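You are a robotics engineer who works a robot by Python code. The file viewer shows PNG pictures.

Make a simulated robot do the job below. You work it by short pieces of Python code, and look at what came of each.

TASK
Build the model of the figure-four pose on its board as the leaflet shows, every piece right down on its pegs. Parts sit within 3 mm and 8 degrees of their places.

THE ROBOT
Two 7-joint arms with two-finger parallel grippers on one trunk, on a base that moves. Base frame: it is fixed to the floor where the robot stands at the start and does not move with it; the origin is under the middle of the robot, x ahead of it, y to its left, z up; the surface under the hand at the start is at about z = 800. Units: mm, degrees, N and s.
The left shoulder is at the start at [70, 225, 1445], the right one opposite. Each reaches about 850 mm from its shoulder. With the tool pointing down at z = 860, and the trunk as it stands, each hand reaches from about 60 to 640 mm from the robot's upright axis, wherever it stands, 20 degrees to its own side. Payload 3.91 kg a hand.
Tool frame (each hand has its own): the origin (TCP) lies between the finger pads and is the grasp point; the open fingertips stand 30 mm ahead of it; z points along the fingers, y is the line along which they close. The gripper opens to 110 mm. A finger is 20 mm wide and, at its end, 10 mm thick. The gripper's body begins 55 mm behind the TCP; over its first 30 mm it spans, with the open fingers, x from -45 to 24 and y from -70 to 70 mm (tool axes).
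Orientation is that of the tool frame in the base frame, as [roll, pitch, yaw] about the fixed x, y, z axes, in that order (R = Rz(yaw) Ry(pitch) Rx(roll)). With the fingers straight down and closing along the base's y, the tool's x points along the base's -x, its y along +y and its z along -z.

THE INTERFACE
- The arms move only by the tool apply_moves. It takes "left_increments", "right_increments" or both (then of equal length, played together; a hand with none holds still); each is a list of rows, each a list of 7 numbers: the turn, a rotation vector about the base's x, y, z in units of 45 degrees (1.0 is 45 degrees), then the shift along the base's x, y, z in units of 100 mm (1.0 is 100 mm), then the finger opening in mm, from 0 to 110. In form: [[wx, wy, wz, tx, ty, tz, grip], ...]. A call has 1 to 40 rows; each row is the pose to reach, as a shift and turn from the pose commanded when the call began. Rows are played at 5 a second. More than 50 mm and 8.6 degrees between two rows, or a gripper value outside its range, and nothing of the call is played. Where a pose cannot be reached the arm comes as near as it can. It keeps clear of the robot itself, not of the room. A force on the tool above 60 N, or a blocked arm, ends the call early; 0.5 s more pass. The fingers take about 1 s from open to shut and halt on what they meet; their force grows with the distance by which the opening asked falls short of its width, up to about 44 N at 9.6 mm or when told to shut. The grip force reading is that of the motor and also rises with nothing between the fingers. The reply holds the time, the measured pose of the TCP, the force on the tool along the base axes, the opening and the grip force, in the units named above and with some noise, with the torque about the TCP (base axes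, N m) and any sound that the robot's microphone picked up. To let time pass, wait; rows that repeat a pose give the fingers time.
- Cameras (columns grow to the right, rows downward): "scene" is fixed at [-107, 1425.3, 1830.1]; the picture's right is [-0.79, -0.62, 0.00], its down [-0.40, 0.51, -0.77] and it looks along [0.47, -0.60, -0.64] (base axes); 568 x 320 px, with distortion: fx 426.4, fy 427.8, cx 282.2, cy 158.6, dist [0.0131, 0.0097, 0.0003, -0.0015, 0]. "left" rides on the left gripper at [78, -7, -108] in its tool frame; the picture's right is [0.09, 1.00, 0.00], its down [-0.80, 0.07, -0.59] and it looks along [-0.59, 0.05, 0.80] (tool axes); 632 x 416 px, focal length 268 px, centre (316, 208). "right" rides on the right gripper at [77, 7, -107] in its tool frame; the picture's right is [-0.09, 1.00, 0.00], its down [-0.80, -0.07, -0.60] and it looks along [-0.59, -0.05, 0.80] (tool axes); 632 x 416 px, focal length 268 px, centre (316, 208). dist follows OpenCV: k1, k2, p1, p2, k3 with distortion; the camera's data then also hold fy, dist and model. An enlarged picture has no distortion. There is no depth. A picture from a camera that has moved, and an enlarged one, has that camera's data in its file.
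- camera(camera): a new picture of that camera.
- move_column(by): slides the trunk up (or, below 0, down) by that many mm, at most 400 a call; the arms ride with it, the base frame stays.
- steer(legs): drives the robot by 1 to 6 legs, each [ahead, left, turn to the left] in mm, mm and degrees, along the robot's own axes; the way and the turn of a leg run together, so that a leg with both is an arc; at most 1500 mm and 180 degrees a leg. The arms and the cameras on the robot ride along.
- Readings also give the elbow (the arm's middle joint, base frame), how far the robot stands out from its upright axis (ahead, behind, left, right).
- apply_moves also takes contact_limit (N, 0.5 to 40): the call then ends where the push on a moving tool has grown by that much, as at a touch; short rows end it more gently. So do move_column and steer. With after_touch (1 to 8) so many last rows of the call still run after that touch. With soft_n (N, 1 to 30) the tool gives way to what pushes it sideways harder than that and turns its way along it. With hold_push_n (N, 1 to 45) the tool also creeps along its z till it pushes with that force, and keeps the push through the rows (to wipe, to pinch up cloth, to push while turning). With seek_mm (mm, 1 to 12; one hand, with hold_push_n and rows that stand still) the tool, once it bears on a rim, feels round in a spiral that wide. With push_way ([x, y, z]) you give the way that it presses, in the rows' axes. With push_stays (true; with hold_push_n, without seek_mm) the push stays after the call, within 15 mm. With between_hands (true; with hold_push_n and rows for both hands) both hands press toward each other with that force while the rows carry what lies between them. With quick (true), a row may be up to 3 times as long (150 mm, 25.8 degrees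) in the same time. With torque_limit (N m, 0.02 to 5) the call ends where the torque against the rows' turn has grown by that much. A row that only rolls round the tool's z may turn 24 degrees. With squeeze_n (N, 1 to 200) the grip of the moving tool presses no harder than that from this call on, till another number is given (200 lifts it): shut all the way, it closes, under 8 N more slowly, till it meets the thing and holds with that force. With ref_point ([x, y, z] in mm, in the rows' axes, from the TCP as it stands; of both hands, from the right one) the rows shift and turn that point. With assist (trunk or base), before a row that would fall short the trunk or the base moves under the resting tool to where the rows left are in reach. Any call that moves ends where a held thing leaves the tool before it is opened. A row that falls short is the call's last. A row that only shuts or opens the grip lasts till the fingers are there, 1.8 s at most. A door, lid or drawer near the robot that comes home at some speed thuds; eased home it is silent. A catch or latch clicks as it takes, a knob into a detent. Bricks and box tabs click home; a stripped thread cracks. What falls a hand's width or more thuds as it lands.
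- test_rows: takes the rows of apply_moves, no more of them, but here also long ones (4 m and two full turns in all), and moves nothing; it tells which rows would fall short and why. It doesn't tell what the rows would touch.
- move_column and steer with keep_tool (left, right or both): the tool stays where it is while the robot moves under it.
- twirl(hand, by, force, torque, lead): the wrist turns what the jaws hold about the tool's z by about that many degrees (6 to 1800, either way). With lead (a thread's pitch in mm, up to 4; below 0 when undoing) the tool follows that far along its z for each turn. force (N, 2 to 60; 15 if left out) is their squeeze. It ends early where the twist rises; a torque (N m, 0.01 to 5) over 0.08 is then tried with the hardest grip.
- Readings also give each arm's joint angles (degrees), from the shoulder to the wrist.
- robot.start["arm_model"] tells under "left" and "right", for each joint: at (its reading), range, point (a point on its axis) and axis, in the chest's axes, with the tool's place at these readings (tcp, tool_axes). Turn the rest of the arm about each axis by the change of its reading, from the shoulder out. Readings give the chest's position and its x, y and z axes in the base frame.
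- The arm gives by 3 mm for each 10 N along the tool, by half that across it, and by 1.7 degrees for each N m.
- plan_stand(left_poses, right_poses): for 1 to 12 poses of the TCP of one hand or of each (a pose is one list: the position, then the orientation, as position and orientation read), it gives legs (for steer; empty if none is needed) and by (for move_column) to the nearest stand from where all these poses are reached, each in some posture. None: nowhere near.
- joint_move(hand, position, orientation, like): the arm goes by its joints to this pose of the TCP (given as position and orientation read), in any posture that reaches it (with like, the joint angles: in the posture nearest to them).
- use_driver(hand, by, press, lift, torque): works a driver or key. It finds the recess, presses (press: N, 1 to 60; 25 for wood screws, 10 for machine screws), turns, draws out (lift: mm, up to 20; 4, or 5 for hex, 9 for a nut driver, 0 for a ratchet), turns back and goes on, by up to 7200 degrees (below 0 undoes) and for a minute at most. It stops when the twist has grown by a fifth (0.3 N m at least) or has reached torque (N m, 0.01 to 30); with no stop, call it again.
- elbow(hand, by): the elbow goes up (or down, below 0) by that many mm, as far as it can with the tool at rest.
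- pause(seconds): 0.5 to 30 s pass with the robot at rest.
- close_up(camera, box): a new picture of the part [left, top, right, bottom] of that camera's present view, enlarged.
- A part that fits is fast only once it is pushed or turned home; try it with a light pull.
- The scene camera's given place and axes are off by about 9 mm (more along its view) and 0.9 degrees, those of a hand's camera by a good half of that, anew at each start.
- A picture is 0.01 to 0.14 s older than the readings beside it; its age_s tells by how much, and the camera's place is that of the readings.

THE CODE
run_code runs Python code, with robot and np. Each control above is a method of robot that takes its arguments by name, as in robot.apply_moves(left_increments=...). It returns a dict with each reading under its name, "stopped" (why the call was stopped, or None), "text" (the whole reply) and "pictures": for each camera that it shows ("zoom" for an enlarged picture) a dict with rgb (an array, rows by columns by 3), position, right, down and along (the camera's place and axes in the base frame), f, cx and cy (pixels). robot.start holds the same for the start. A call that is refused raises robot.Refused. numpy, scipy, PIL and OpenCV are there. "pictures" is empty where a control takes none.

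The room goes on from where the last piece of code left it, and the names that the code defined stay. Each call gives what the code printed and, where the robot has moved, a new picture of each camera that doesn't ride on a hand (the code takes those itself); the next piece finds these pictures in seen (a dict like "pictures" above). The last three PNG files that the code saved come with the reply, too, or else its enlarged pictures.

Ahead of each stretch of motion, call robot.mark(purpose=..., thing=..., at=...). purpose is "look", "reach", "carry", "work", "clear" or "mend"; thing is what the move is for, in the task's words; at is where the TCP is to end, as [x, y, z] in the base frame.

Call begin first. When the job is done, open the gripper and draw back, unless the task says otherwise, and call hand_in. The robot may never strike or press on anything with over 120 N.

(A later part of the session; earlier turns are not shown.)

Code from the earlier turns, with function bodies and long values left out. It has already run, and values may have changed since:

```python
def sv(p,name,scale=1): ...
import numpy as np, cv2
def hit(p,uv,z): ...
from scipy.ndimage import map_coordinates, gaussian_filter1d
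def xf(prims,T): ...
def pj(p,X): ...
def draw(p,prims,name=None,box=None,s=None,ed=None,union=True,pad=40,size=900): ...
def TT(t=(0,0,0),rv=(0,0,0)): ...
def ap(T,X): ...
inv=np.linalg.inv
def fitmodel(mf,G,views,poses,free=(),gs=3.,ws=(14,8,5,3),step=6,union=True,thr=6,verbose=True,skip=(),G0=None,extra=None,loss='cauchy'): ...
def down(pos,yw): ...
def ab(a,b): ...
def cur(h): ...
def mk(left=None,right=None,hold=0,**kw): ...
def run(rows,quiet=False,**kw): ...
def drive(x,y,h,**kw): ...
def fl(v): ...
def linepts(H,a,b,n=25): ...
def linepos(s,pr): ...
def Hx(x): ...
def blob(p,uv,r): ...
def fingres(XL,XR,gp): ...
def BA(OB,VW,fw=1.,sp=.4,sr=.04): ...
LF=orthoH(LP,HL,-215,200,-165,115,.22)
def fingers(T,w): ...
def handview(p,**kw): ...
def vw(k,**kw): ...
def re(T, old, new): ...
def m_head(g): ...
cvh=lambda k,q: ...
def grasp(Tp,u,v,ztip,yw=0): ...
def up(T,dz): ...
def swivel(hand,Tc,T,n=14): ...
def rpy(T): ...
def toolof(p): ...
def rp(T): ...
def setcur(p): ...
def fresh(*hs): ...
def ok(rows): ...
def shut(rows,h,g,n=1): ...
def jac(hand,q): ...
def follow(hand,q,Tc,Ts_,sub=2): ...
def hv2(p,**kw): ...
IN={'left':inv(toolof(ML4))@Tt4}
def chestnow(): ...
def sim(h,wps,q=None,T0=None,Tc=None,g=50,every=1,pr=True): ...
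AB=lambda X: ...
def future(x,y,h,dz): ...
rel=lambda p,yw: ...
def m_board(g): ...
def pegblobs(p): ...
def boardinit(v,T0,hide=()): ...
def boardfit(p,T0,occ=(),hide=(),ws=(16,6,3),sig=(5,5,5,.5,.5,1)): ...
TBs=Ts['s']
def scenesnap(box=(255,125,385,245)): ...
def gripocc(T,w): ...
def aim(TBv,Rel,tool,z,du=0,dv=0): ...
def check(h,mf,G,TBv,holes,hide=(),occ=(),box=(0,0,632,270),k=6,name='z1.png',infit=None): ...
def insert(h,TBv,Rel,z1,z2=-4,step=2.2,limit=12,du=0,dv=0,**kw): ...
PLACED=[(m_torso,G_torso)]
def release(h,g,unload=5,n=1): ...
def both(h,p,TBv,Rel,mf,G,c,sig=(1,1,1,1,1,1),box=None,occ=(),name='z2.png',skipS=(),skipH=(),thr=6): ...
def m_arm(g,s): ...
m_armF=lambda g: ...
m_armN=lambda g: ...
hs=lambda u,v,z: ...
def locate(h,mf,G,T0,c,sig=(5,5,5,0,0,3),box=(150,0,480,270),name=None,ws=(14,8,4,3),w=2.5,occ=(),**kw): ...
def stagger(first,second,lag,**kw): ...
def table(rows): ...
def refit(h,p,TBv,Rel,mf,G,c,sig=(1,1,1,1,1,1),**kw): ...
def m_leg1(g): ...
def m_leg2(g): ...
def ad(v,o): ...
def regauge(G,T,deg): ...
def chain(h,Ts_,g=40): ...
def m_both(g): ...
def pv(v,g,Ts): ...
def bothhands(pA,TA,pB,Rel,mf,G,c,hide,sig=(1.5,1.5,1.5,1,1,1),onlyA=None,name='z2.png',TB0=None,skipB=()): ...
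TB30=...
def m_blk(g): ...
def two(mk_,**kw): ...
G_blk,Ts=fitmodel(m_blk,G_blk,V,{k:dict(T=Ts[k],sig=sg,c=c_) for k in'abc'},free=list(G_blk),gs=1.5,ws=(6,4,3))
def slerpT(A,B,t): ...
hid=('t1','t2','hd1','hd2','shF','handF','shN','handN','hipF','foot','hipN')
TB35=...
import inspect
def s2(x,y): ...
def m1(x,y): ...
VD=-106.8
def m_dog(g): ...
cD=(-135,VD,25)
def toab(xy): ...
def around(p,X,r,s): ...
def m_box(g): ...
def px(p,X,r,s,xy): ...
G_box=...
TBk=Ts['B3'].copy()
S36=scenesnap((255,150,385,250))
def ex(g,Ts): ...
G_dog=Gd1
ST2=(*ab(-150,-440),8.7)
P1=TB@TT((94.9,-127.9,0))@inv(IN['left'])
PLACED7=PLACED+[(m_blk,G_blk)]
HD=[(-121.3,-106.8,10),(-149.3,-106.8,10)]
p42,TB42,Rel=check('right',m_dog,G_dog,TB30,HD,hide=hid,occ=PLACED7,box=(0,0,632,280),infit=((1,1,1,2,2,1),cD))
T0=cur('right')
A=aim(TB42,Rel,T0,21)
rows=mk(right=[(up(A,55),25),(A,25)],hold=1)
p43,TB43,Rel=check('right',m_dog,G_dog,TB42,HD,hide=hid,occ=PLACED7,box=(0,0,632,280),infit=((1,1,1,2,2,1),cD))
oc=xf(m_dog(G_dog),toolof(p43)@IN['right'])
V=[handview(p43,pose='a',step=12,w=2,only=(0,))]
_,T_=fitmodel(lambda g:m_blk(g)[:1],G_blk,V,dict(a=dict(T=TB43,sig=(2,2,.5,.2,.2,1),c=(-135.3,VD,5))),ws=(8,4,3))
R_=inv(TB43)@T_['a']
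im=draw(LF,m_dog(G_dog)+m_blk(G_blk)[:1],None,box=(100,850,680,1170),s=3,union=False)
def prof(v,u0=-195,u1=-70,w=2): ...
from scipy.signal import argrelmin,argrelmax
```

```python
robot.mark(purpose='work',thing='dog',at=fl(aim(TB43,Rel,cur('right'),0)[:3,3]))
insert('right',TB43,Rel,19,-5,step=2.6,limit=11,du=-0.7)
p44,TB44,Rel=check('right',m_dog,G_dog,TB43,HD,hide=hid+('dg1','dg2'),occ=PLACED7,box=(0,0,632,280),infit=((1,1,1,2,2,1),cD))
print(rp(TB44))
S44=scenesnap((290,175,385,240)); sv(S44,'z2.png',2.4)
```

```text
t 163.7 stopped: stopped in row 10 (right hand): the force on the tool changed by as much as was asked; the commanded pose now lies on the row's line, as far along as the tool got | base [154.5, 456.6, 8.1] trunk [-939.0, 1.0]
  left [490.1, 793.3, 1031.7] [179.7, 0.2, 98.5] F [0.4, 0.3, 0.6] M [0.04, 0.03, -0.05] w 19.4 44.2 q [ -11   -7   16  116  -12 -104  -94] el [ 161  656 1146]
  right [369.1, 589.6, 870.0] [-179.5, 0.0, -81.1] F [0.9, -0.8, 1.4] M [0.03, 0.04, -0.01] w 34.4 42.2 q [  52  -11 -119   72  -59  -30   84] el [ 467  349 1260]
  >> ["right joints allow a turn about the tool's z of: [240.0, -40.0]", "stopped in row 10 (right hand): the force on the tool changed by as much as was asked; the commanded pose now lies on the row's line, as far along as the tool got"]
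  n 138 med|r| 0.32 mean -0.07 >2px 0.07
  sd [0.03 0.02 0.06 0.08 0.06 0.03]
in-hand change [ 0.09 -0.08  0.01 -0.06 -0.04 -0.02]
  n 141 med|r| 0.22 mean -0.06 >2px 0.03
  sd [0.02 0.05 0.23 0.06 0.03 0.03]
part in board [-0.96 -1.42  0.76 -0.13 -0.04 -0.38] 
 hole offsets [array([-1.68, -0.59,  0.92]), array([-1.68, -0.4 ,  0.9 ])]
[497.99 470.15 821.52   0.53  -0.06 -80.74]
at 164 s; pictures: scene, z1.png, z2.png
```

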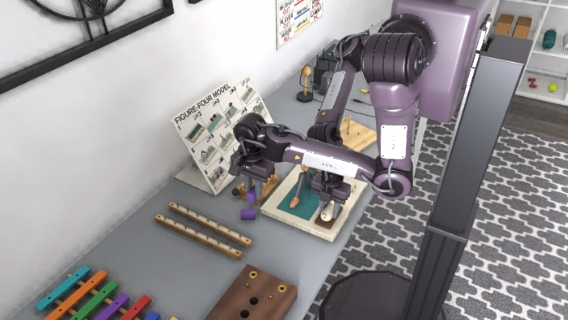

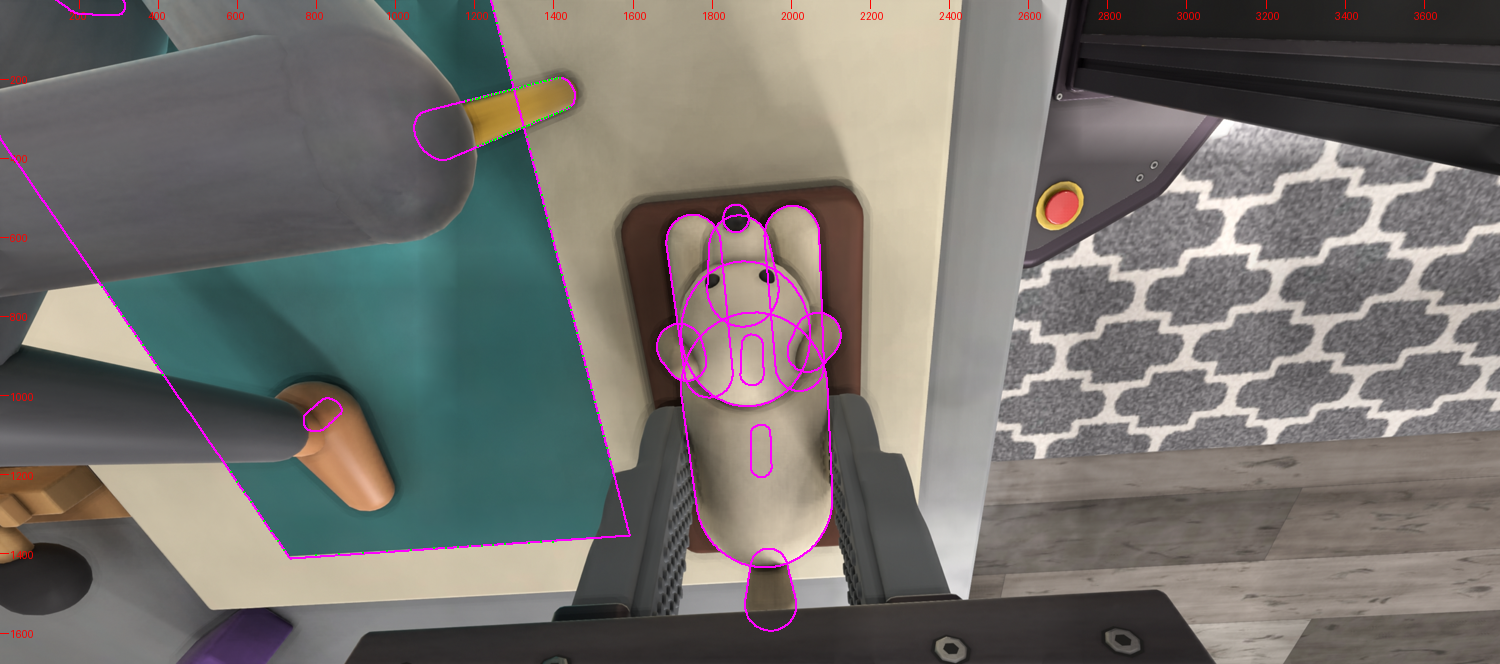

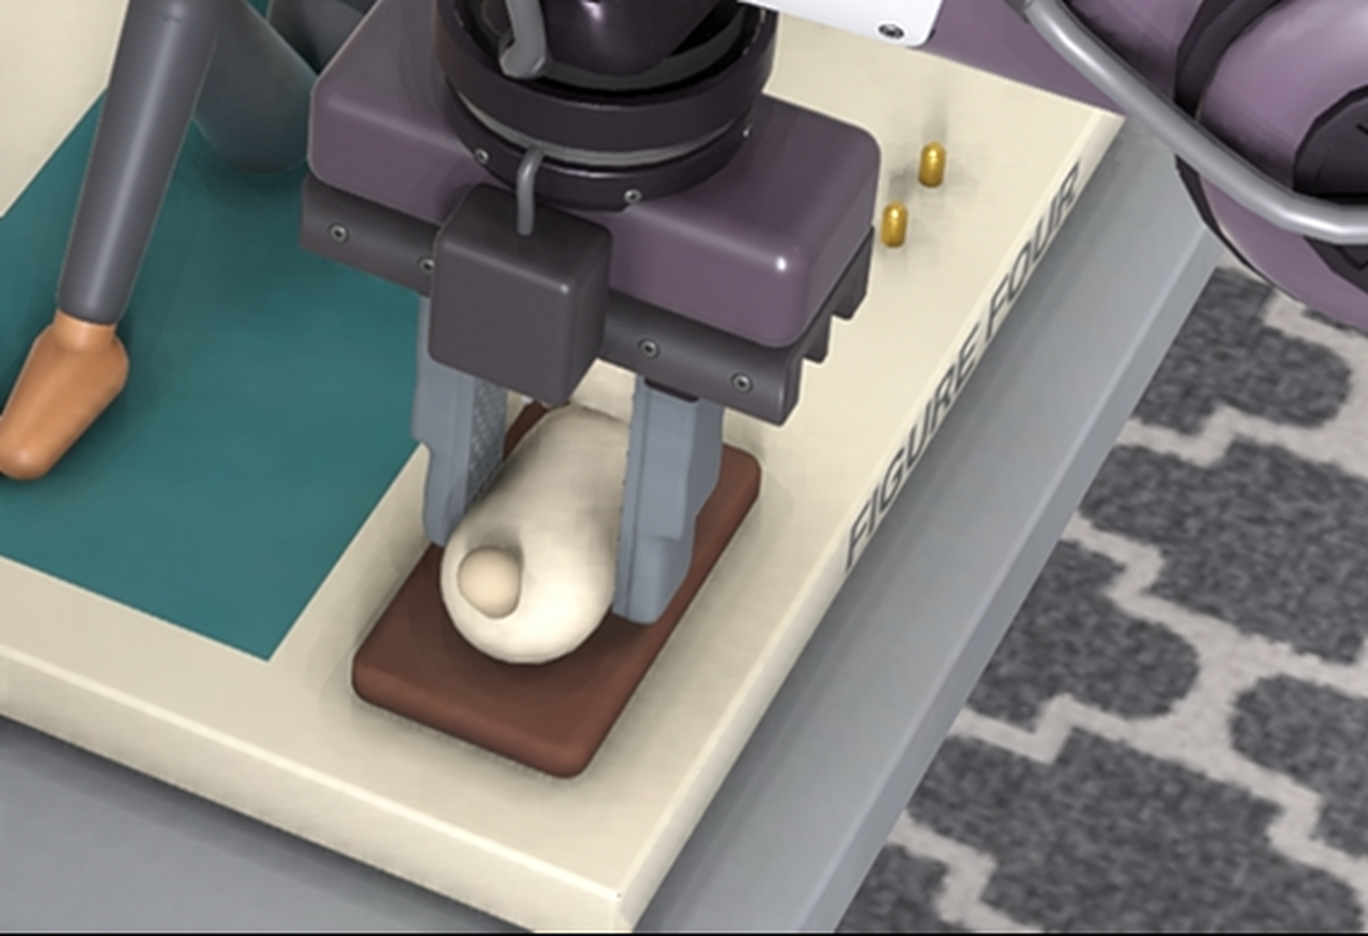

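```python
oc=[]
for m_,g_ in PLACED7: oc+=xf(m_(g_),TBs)
Tq,vq=boardfit(S36,TBs,occ=oc,hide=hid,ws=(5,3)); print(rp(Tq),rp(TBs))
PLACED8=PLACED7+[(m_dog,G_dog)]
fresh()
P1=TB35@TT((94.9,-127.9,0))@inv(IN['left']); print(rp(P1))
T0=cur('right'); Rpark=down((*ab(110,-900),1010),-120)
wr=[(up(T0,50),52),(up(T0,115),52),(Rpark,52)]
chain('right',[w[0] for w in wr],g=52)
wl=[(down((*ab(120,-420),1000),99),9),(up(P1,110),9),(up(P1,28),9)]
rows=mk(right=wr); ok(rows); table(rows)
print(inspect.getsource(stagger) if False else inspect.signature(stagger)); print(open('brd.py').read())
```

```text
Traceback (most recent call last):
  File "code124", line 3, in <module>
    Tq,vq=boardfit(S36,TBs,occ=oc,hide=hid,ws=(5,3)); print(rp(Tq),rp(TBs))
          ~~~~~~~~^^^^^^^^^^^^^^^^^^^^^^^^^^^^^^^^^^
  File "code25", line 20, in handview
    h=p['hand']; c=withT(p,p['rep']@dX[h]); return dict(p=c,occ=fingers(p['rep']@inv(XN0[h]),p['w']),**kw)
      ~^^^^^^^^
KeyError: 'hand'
at 164 s; pictures: none, as the robot has not moved
```

```python
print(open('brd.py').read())
PLACED8=PLACED7+[(m_dog,G_dog)]
fresh()
P1=TB35@TT((94.9,-127.9,0))@inv(IN['left']); print(rp(P1))
T0=cur('right'); Rpark=down((*ab(110,-900),1010),-120)
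wr=[(up(T0,50),52),(up(T0,115),52),(Rpark,52)]
wl=[(down((*ab(120,-420),1000),99),9),(up(P1,110),9),(up(P1,28),9)]
rows=mk(right=wr); ok(rows); table(rows)
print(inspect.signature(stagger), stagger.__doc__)
```

```text
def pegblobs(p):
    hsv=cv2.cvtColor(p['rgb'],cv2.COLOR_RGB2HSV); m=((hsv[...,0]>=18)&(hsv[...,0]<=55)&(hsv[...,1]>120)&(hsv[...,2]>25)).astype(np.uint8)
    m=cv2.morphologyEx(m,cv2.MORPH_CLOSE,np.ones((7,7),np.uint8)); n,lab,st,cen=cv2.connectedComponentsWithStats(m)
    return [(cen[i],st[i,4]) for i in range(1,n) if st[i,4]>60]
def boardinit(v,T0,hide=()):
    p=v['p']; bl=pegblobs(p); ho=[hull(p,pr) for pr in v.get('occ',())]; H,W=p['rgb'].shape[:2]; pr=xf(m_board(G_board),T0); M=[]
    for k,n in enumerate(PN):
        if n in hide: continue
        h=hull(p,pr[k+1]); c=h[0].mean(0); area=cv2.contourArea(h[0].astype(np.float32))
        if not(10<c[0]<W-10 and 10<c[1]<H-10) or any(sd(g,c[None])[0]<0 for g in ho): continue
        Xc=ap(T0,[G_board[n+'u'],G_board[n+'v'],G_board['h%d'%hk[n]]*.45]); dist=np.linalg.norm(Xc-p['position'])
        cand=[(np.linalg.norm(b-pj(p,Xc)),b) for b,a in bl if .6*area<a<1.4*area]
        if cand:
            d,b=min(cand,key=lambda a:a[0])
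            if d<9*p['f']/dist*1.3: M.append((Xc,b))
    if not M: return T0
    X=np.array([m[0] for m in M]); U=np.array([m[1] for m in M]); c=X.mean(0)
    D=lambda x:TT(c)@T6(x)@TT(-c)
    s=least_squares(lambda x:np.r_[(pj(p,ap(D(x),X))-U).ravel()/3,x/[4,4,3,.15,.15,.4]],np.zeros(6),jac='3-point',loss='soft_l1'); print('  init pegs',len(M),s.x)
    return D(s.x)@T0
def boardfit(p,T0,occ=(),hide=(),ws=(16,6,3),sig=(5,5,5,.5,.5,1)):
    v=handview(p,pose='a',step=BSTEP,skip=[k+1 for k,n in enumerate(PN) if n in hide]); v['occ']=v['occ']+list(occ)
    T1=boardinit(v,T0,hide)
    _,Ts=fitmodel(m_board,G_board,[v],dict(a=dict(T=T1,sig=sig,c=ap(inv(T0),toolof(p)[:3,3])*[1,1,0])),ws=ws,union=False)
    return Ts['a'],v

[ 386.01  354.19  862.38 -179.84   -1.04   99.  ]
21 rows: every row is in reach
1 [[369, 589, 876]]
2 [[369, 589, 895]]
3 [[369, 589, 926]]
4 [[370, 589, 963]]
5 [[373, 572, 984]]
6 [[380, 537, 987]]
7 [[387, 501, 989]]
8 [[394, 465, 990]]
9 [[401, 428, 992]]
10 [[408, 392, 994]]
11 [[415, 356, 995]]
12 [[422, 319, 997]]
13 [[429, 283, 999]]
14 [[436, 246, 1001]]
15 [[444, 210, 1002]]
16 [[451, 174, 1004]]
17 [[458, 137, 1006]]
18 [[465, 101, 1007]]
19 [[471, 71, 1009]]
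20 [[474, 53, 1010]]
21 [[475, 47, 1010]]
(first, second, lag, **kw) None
at 164 s; pictures: scene
```

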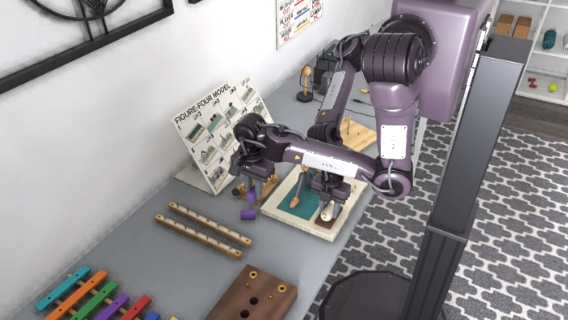

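```python
Rpark=down((*ab(110,-830),1000),-84)
robot.mark(purpose='clear',thing='dog',at=fl(Rpark[:3,3]))
release('right',52,unload=0)
fresh(); T0=cur('right')
wr=[(up(T0,50),52),(up(T0,115),52),(Rpark,52)]
wl=[(down((*ab(95,-440),1005),99),9),(up(P1,100),9),(up(P1,28),9)]
rr=mk(right=wr)['right_increments']; rl=mk(left=wl)['left_increments']; lag=7
rl=[[0,0,0,0,0,0,9.]]*lag+rl; n=max(len(rr),len(rl)); rr=rr+[rr[-1]]*(n-len(rr)); rl=rl+[rl[-1]]*(n-len(rl))
rows=dict(left_increments=rl,right_increments=rr); ok(rows)
for a_,b_ in zip(rl,rr):
    L_=cur('left')[:3,3]+100*np.array(a_[3:6]); R_=cur('right')[:3,3]+100*np.array(b_[3:6]); print(toab(L_).round(),round(L_[2]),toab(R_).round(),round(R_[2]),round(np.linalg.norm(L_-R_)))
```

```text
24 rows: every row is in reach
[ 240. -165.] 1032 [  87. -347.] 876 284
[ 240. -165.] 1032 [  87. -347.] 895 274
[ 240. -165.] 1032 [  87. -347.] 927 260
[ 240. -165.] 1032 [  87. -348.] 964 248
[ 240. -165.] 1032 [  88. -365.] 984 255
[ 240. -165.] 1032 [  90. -401.] 987 283
[ 240. -165.] 1032 [  92. -439.] 988 314
[ 237. -171.] 1032 [  93. -476.] 989 340
[ 228. -188.] 1030 [  95. -513.] 990 354
[ 213. -216.] 1027 [  97. -551.] 991 356
[ 195. -250.] 1024 [  99. -588.] 992 353
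[ 178. -284.] 1020 [ 100. -625.] 994 351
[ 160. -317.] 1017 [ 102. -663.] 995 351
[ 142. -351.] 1014 [ 104. -700.] 996 351
[ 124. -385.] 1010 [ 106. -737.] 997 353
[ 106. -418.] 1007 [ 107. -775.] 998 356
[  93. -453.] 1001 [ 109. -806.] 999 353
[  86. -489.] 990 [ 110. -824.] 1000 336
[  79. -525.] 980 [ 110. -830.] 1000 307
[  72. -561.] 969 [ 110. -830.] 1000 273
[  69. -582.] 946 [ 110. -830.] 1000 258
[  68. -583.] 915 [ 110. -830.] 1000 264
[  68. -583.] 897 [ 110. -830.] 1000 271
[  68. -583.] 890 [ 110. -830.] 1000 273
at 165 s; pictures: scene
```

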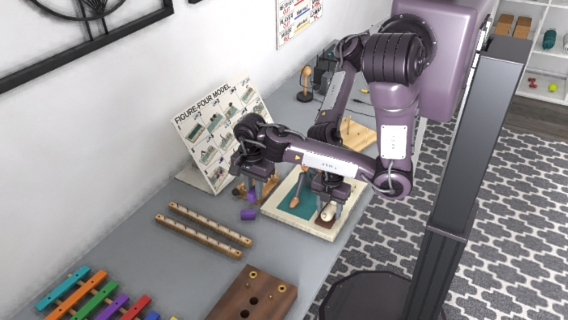

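```python
robot.mark(purpose='carry',thing='purple block',at=fl(P1[:3,3]))
run(rows)
def m_b1(g): return xf(m_box(g),TT((94.9,-127.9,0)))
def m_b2(g): return xf(m_box(g),TT((19.8,-127.9,0)))
INA=IN['left'].copy(); IN['left']=INA@TT((-94.9,127.9,0))
H1=[(106.9,-127.9,0),(82.9,-127.9,0)]; hid8=hid+('dg1','dg2')
p45,TB45,Rel=check('left',m_b1,G_box,TB35,H1,hide=hid8,occ=PLACED8,box=(0,0,632,280),infit=((1,1,1,.5,1,1),(94.9,-127.9,15)))
print(rp(TB45))
S45=scenesnap((290,165,385,240)); sv(S45,'z2.png',2.2)
```

```text
t 170.4 stopped: None | base [154.5, 456.6, 8.1] trunk [-939.0, 1.0]
  left [382.5, 354.3, 886.7] [-179.9, -1.0, 99.2] F [0.2, -0.5, 0.6] M [0.02, 0.02, -0.02] w 19.4 43.8 q [  2  -2 -69  79  -5 -82 -15] el [ 214  666 1147]
  right [466.0, 114.7, 999.1] [179.9, 0.2, -83.6] F [-0.2, 0.1, 0.1] M [-0.03, 0.01, 0.04] w 52.3 0.1 q [  78   91 -121  120  -50  -20   24] el [ 306  -52 1432]
  >> ["left joints allow a turn about the tool's z of: [150.0, -80.0]", "right joints allow a turn about the tool's z of: [140.0, -190.0]"]
  n 57 med|r| 0.24 mean -0.11 >2px 0.07
  sd [0.06 0.03 0.08 0.14 0.41 0.09]
in-hand change [ 0.18  0.09  0.18  0.04  0.01 -0.03]
  init pegs 1 [ 1.38 -1.5   0.06  0.    0.    0.  ]
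  n 100 med|r| 0.05 mean 0.05 >2px 0.05
  sd [0.03 0.07 0.18 0.04 0.06 0.05]
part in board [-1.38 -3.12 26.02 -0.36 -0.06  0.13] 
 hole offsets [array([-1.09, -2.86, 26.95]), array([-1.09, -2.92, 26.93])]
[498.75 465.85 821.8    0.46   0.19 -80.96]
at 170 s; pictures: scene, z1.png, z2.png
```

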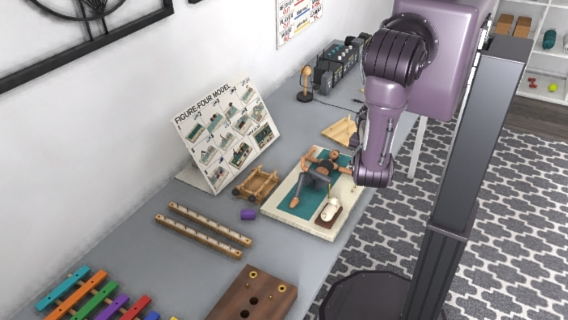

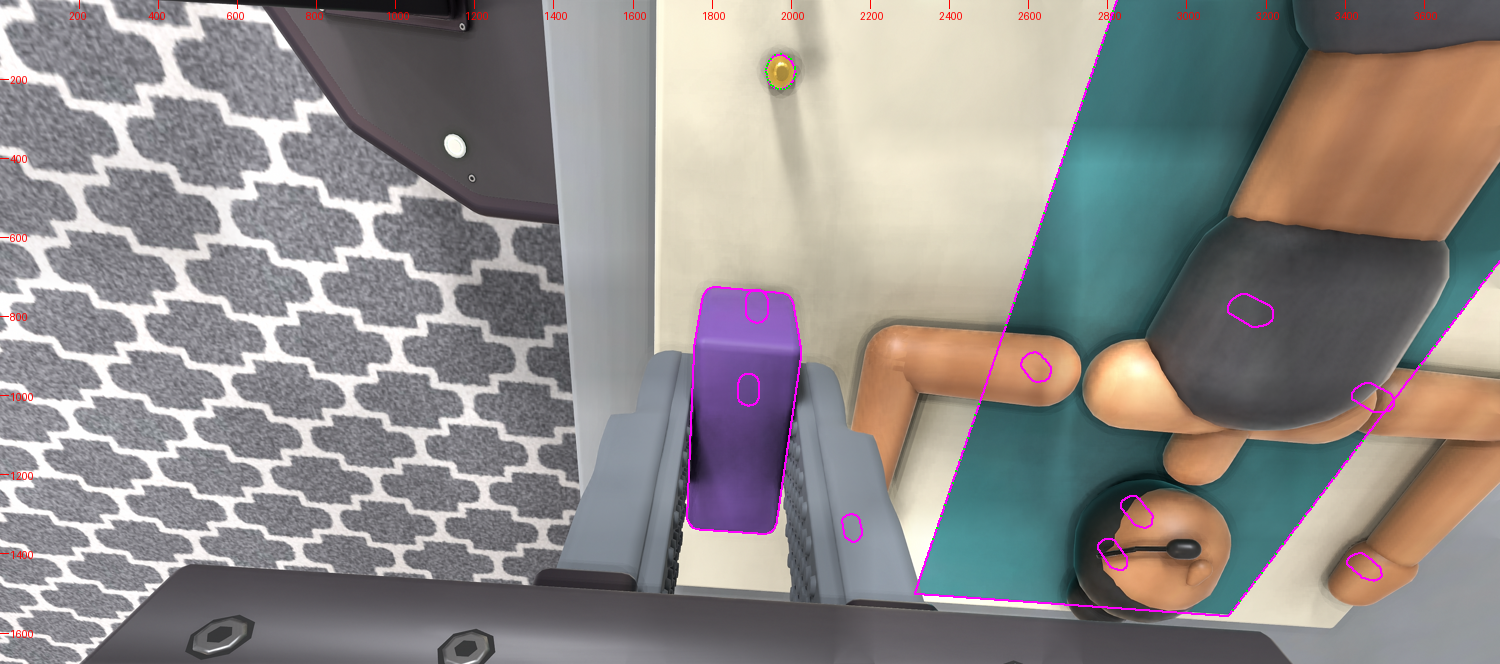

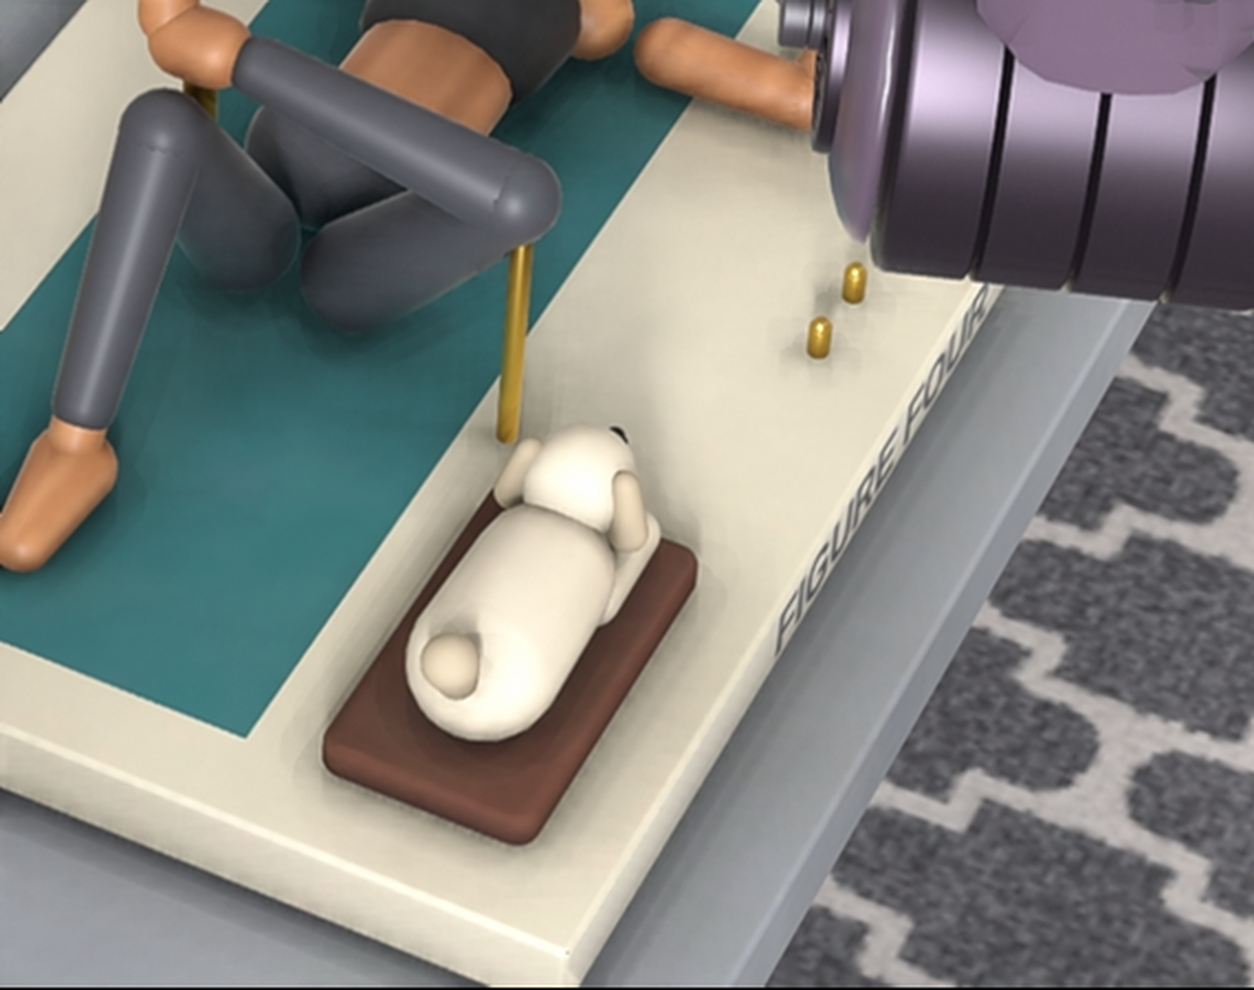

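```python
A=aim(TB45,Rel,cur('left'),13.5)
rows=mk(left=[(A,9)],n=2,hold=1)
if ok(rows): run(rows)
p46,TB46,Rel=check('left',m_b1,G_box,TB45,H1,hide=hid8,occ=PLACED8,box=(0,0,632,280))
print(rp(TB46))
```

```text
3 rows: every row is in reach
t 171.3 stopped: None | base [154.5, 456.6, 8.1] trunk [-939.0, 1.0]
  left [385.9, 354.3, 875.8] [179.9, -1.2, 98.7] F [0.2, -0.5, -0.2] M [-0.02, -0.01, -0.04] w 19.4 43.7 q [  2  -2 -69  76  -5 -80 -16] el [ 216  663 1146]
  right [466.3, 114.9, 998.8] [179.9, 0.2, -83.6] F [0.2, -0.5, 0.6] M [0.0, -0.01, -0.02] w 52.3 0.1 q [  78   91 -121  120  -50  -20   24] el [ 306  -52 1432]
  >> ["left joints allow a turn about the tool's z of: [140.0, -60.0]"]
  init pegs 1 [ 0.27  0.45 -0.    0.    0.    0.  ]
  n 99 med|r| 0.10 mean 0.07 >2px 0.07
  sd [0.03 0.07 0.19 0.05 0.08 0.05]
part in board [-0.59  1.75 14.3  -0.12  0.17 -0.22] 
 hole offsets [array([-1.1 ,  1.33, 14.26]), array([-1.1 ,  1.42, 14.33])]
[498.82 466.38 823.5    0.36   0.19 -80.95]
at 171 s; pictures: scene, z1.png
```

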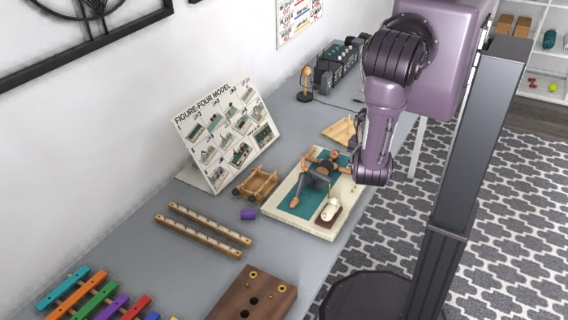

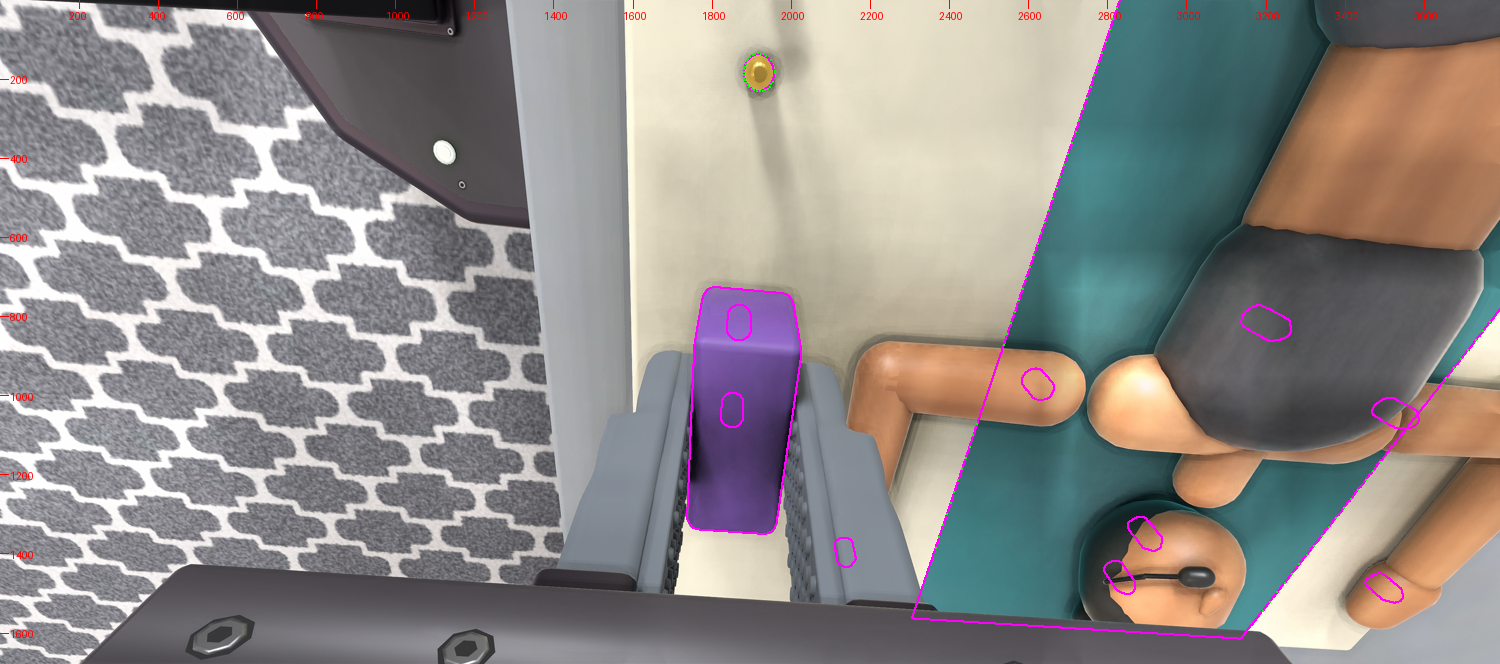

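```python
robot.mark(purpose='work',thing='purple block',at=fl(aim(TB46,Rel,cur('left'),0)[:3,3]))
insert('left',TB46,Rel,13.2,-4.5,step=2.2,limit=10,du=-.15,dv=.2)
p47,TB47,Rel=check('left',m_b1,G_box,TB46,H1,hide=hid8+('bk1a','bk1b'),occ=PLACED8,box=(0,0,632,280),infit=((1,1,1,.5,1,1),(94.9,-127.9,15)))
print(rp(TB47))
```

```text
t 173.8 stopped: stopped in row 9 (left hand): the force on the tool changed by as much as was asked; the commanded pose now lies on the row's line, as far along as the tool got | base [154.5, 456.6, 8.1] trunk [-940.0, 0.0]
  left [385.4, 353.5, 861.5] [179.9, -1.0, 99.2] F [-0.7, 0.7, 1.1] M [0.0, 0.02, 0.0] w 19.4 43.6 q [  3  -3 -69  73  -4 -78 -15] el [ 218  660 1146]
  right [466.3, 114.9, 998.8] [179.9, 0.3, -83.6] F [0.0, -0.1, -0.1] M [0.02, 0.0, 0.0] w 52.3 0.1 q [  78   91 -121  120  -50  -20   24] el [ 307  -55 1430]
  >> ["left joints allow a turn about the tool's z of: [120.0, -60.0]", "stopped in row 9 (left hand): the force on the tool changed by as much as was asked; the commanded pose now lies on the row's line, as far along as the tool got"]
  n 57 med|r| 0.24 mean -0.09 >2px 0.07
  sd [0.06 0.04 0.08 0.14 0.42 0.09]
in-hand change [ 0.23  0.1  -0.1   0.03 -0.13 -0.04]
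  init pegs 1 [-0.57  1.17 -0.03  0.    0.   -0.  ]
  n 94 med|r| 0.15 mean -0.09 >2px 0.09
  sd [0.03 0.08 0.14 0.08 0.19 0.06]
part in board [-1.7  -0.3  -3.04  1.09 -0.48  0.9 ] 
 hole offsets [array([ 0.31,  1.42, -4.57]), array([ 0.32,  1.04, -4.77])]
[498.59 466.3  825.37  -0.78   0.68 -81.58]
at 174 s; pictures: scene, z1.png
```

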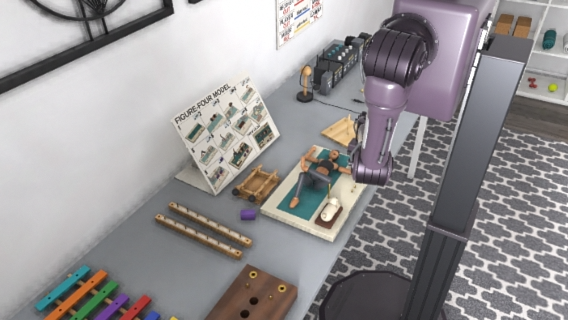

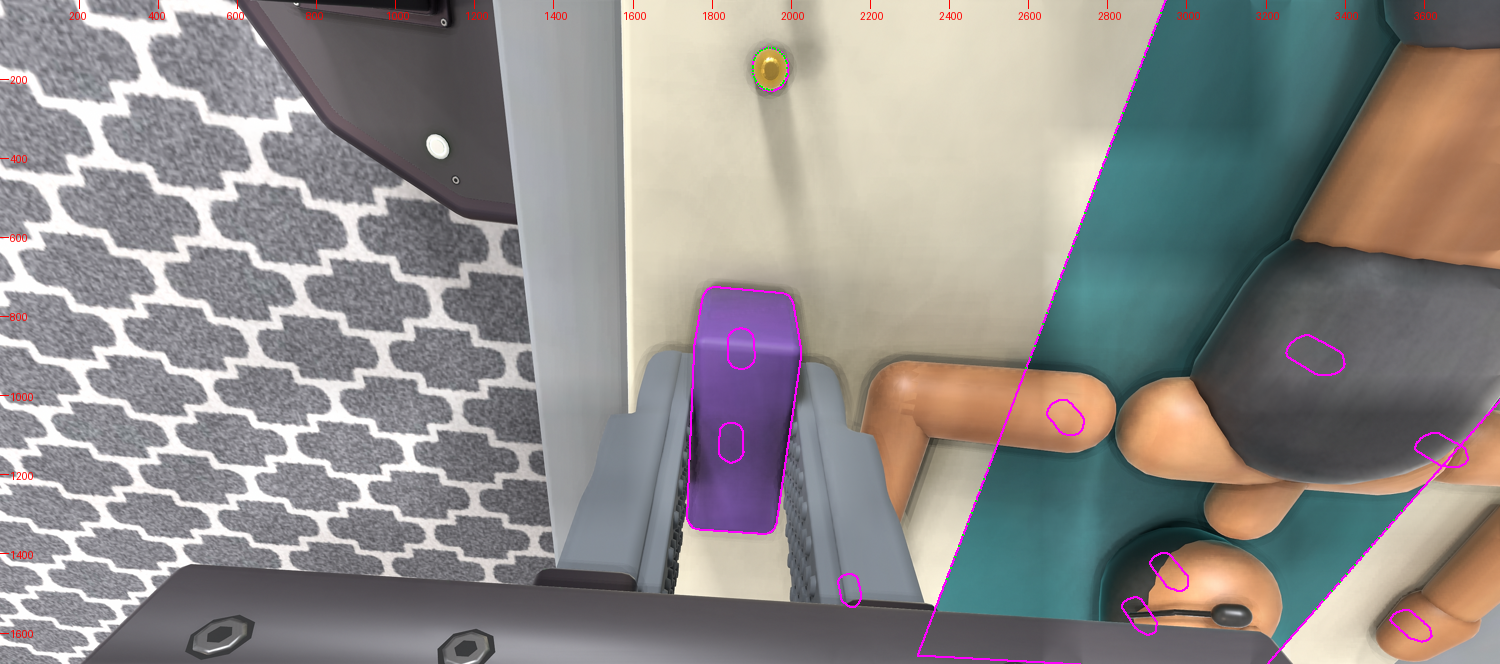

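```python
fresh(); T0=cur('left')
GB=grasp(TBk,0,0,9,180); print(rp(GB))
cR=handview(p42)['p']; k=p42['rgb'].shape[1]/1500
for nm,q,z in [('ball1',(283,452),835),('ball2',(163,460),835),('rack corner',(341,410),802),('board corner',(394,476),821),('rail',(555,605),815),('rail',(80,622),815)]: print(nm,toab(hit(cR,np.array(q)*k,z)).round())
wl=[(up(T0,45),30),(up(T0,100),32),(down((*ab(150,-460),1003),80),36),(down((*ab(270,-310),985),50),40),(up(GB,85),42),(up(GB,42),42)]
rows=mk(left=wl); ok(rows)
for a_ in rows['left_increments']:
    L_=cur('left')[:3,3]+100*np.array(a_[3:6]); print(toab(L_).round(),round(L_[2]))
print('toe',toab((523,519)))
```

```text
[585.  733.  837.  180.    0.   39.3]
ball1 [ 338. -305.]
ball2 [ 401. -306.]
rack corner [ 324. -309.]
board corner [ 299. -277.]
rail [ 243. -167.]
rail [ 563. -178.]
19 rows: every row is in reach
[  69. -583.] 868
[  69. -583.] 887
[  69. -583.] 918
[  71. -580.] 953
[  86. -558.] 970
[ 106. -528.] 980
[ 125. -498.] 990
[ 145. -468.] 999
[ 167. -438.] 1000
[ 191. -409.] 997
[ 214. -380.] 993
[ 237. -351.] 990
[ 260. -322.] 986
[ 280. -296.] 972
[ 298. -271.] 951
[ 315. -248.] 928
[ 322. -239.] 903
[ 322. -239.] 885
[ 322. -239.] 879
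toe [ 228.69 -440.86]
at 174 s; pictures: scene
```

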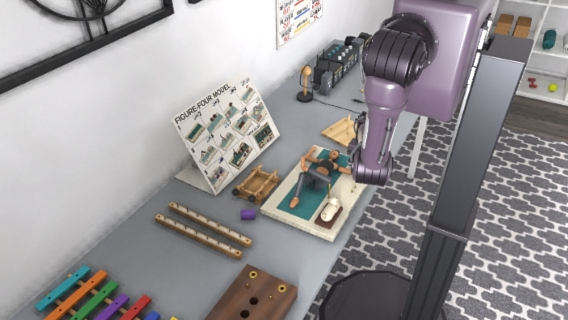

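```python
robot.mark(purpose='clear',thing='purple block',at=fl(up(T0,100)[:3,3]))
release('left',30,unload=0)
fresh(); T0=cur('left')
wl=[(up(T0,45),30),(up(T0,100),32),(down((*ab(150,-460),1003),80),36),(down((*ab(270,-310),985),50),40),(up(GB,85),42),(up(GB,42),42)]
rows=mk(left=wl)
robot.mark(purpose='reach',thing='purple block',at=fl(GB[:3,3]))
if ok(rows): run(rows)
ML48,TB48=locate('left',m_box,G_box,TBk,(0,0,15),sig=(6,6,4,0,0,2),name='z1.png',ws=(24,12,4,3),box=(60,0,570,280))
sv(ML48,'z2.png',.45)
S48=scenesnap((290,135,385,240)); sv(S48,'z3.png',2)
```

```text
19 rows: every row is in reach
t 178.8 stopped: None | base [154.5, 456.6, 8.1] trunk [-940.0, 0.0]
  left [583.6, 733.8, 879.8] [179.9, -0.2, 39.3] F [-0.2, 0.3, 0.2] M [-0.03, -0.03, -0.01] w 44.4 0.2 q [   7    8   -3   73  -38  -77 -109] el [ 246  733 1153]
  right [466.2, 114.7, 998.8] [179.9, 0.3, -83.6] F [-1.7, 0.2, 0.9] M [0.03, 0.01, -0.03] w 52.3 0.2 q [  77   91 -121  120  -50  -20   23] el [ 307  -54 1431]
  >> ["left joints allow a turn about the tool's z of: [170.0, -160.0]"]
  n 132 med|r| 0.32 mean -0.17 >2px 0.05
  sd [0.05 0.01 0.1  0.06]
left moved [ 0.56 -2.14  0.88] rpy [   0.      0.   -141.17] tool in part [  -0.72   -2.05   82.19  179.95   -0.03 -179.47]
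at 179 s; pictures: scene, z1.png, z2.png, z3.png
```

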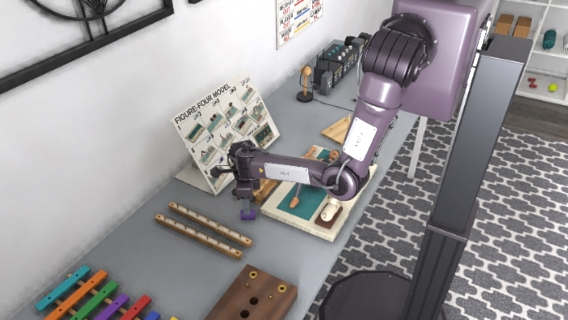

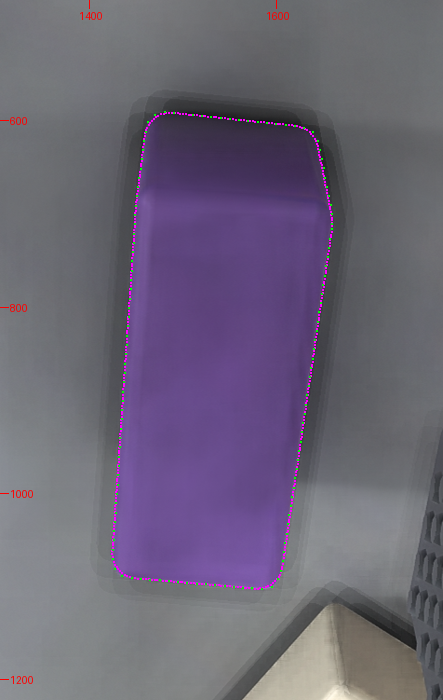

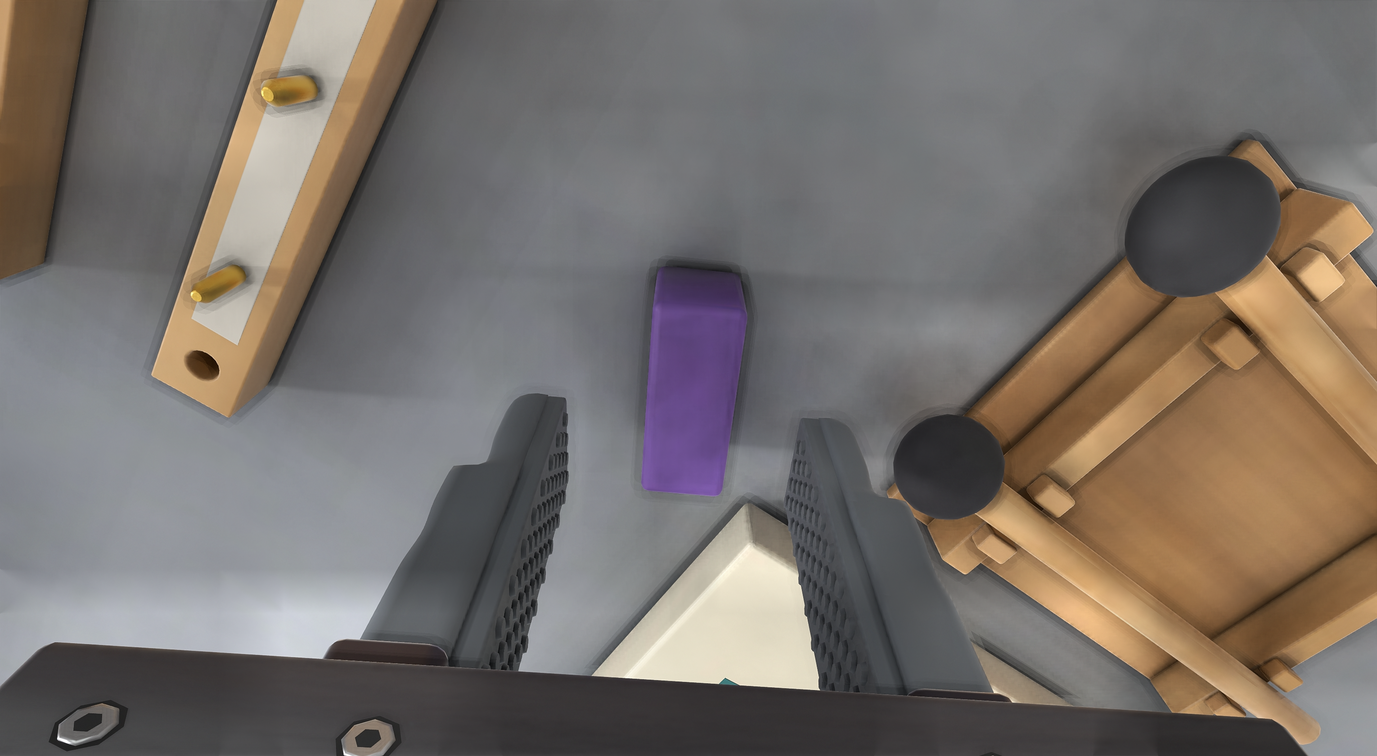

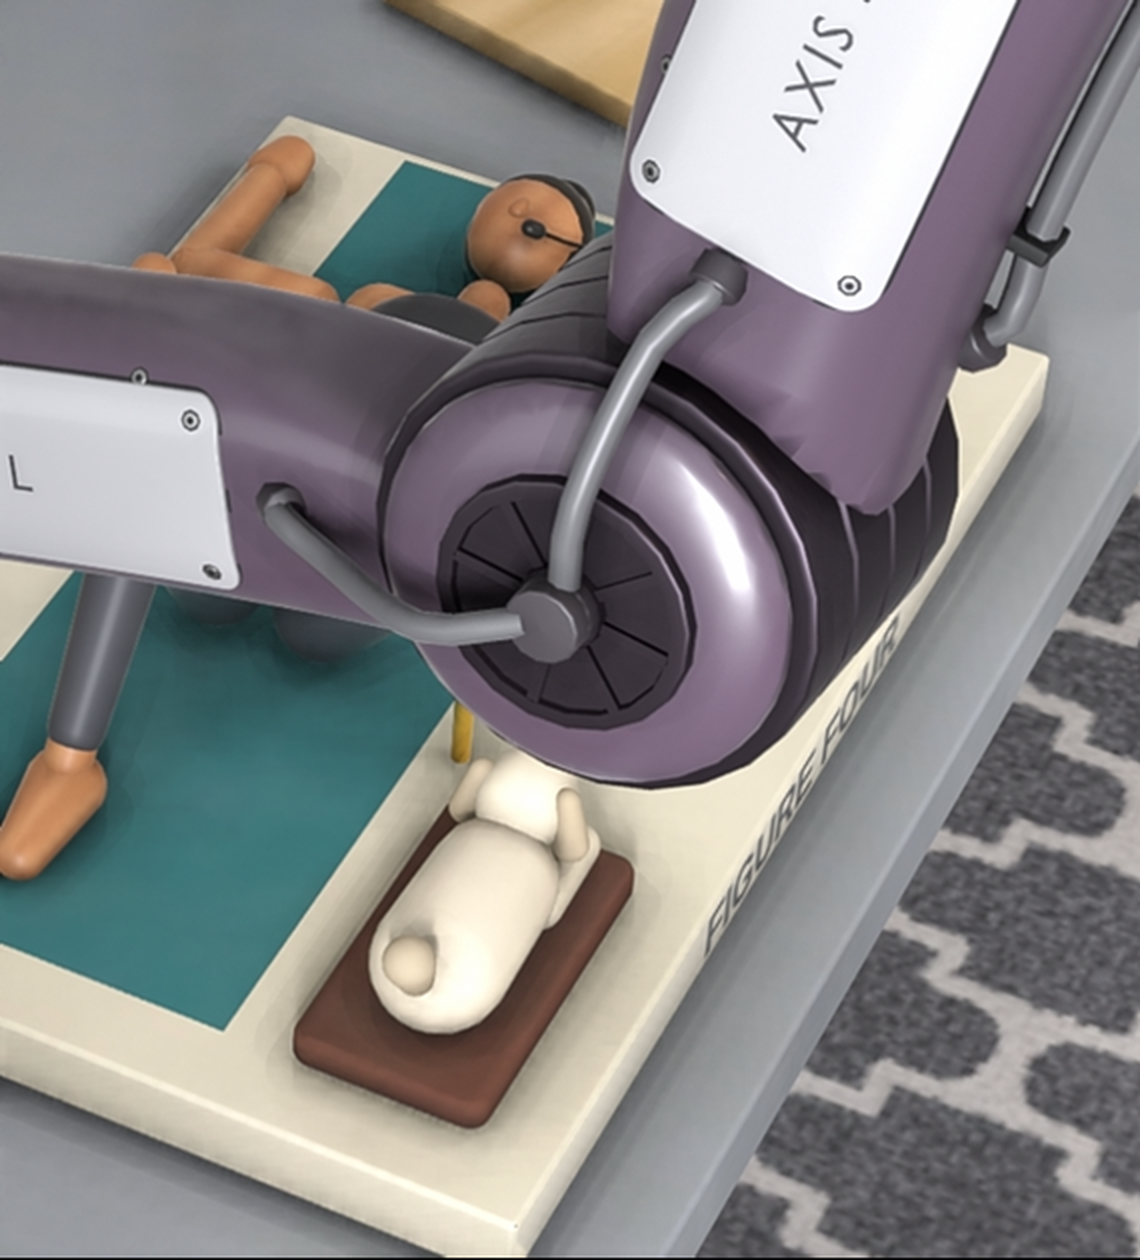

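```python
print('board corner in block frame',ap(inv(TB48),hit(handview(ML48)['p'],np.array((750,503))/.45,799)))
fresh(); GB=grasp(TB48,0,0,9,180)
rows=shut(mk(left=[(GB,40)]),'left',9)
if ok(rows): run(rows)
ML49,TB49=locate('left',m_box,G_box,TB48,(0,0,15),sig=(3,3,2,.5,1,2),name='z1.png',ws=(12,6,3))
INB=inv(toolof(ML49))@TB49; IN['left']=INB@TT((-19.8,127.9,0))
P2=TB45@inv(IN['left']); print(rp(P2))
T0=cur('left')
wl=[(up(T0,50),9),(up(T0,95),9),(down((*ab(210,-320),975),62),9),(down((*ab(100,-420),990),90),9),(up(P2,112),9),(up(P2,26),9)]
rows=mk(left=wl); ok(rows)
for a_ in rows['left_increments']:
    L_=cur('left')[:3,3]+100*np.array(a_[3:6]); print(toab(L_).round(),round(L_[2]),ap(inv(TB45),L_).round())
```

```text
board corner in block frame [41.57 21.88  0.12]
4 rows: every row is in reach
t 180.3 stopped: None | base [154.5, 456.6, 8.1] trunk [-940.0, 0.0]
  left [583.2, 732.9, 834.9] [179.9, 0.0, 38.8] F [0.4, 1.0, 0.9] M [0.02, -0.01, -0.01] w 19.6 44.3 q [  10   10   -9   63  -31  -68 -112] el [ 256  745 1157]
  right [466.4, 114.9, 998.8] [179.9, 0.2, -83.6] F [0.3, -0.1, -0.6] M [-0.04, 0.03, -0.03] w 52.3 0.0 q [  77   91 -121  120  -50  -20   23] el [ 307  -54 1431]
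  >> ["left joints allow a turn about the tool's z of: [170.0, -130.0]"]
  n 79 med|r| 0.41 mean 0.09 >2px 0.10
  sd [0.05 0.03 0.07 0.13 0.39 0.08]
left moved [-0.44  1.12 -0.54] rpy [   0.24   -1.   -141.18] tool in part [   0.09    0.12   37.15 -179.95   -0.95 -179.9 ]
[375.41 425.97 857.86 179.59  -1.14  99.14]
19 rows: every row is in reach
[ 323. -240.] 842 [-249.  128.   18.]
[ 323. -240.] 860 [-250.  128.   36.]
[ 323. -240.] 891 [-250.  128.   67.]
[ 319. -243.] 923 [-247.  124.  100.]
[ 297. -258.] 941 [-232.  103.  117.]
[ 269. -278.] 952 [-212.   75.  129.]
[ 241. -298.] 963 [-192.   46.  140.]
[ 213. -318.] 973 [-172.   19.  150.]
[ 187. -341.] 978 [-149.   -7.  156.]
[ 162. -364.] 982 [-126.  -33.  160.]
[ 136. -387.] 985 [-103.  -59.  163.]
[ 111. -411.] 988 [-80. -84. 167.]
[  93. -440.] 986 [ -51. -102.  164.]
[  82. -473.] 978 [ -18. -114.  157.]
[  72. -502.] 967 [  11. -124.  146.]
[  69. -510.] 938 [  20. -127.  117.]
[  69. -510.] 908 [  20. -127.   87.]
[  69. -510.] 890 [  20. -128.   69.]
[  69. -510.] 884 [  20. -128.   63.]
at 180 s; pictures: scene, z1.png
```

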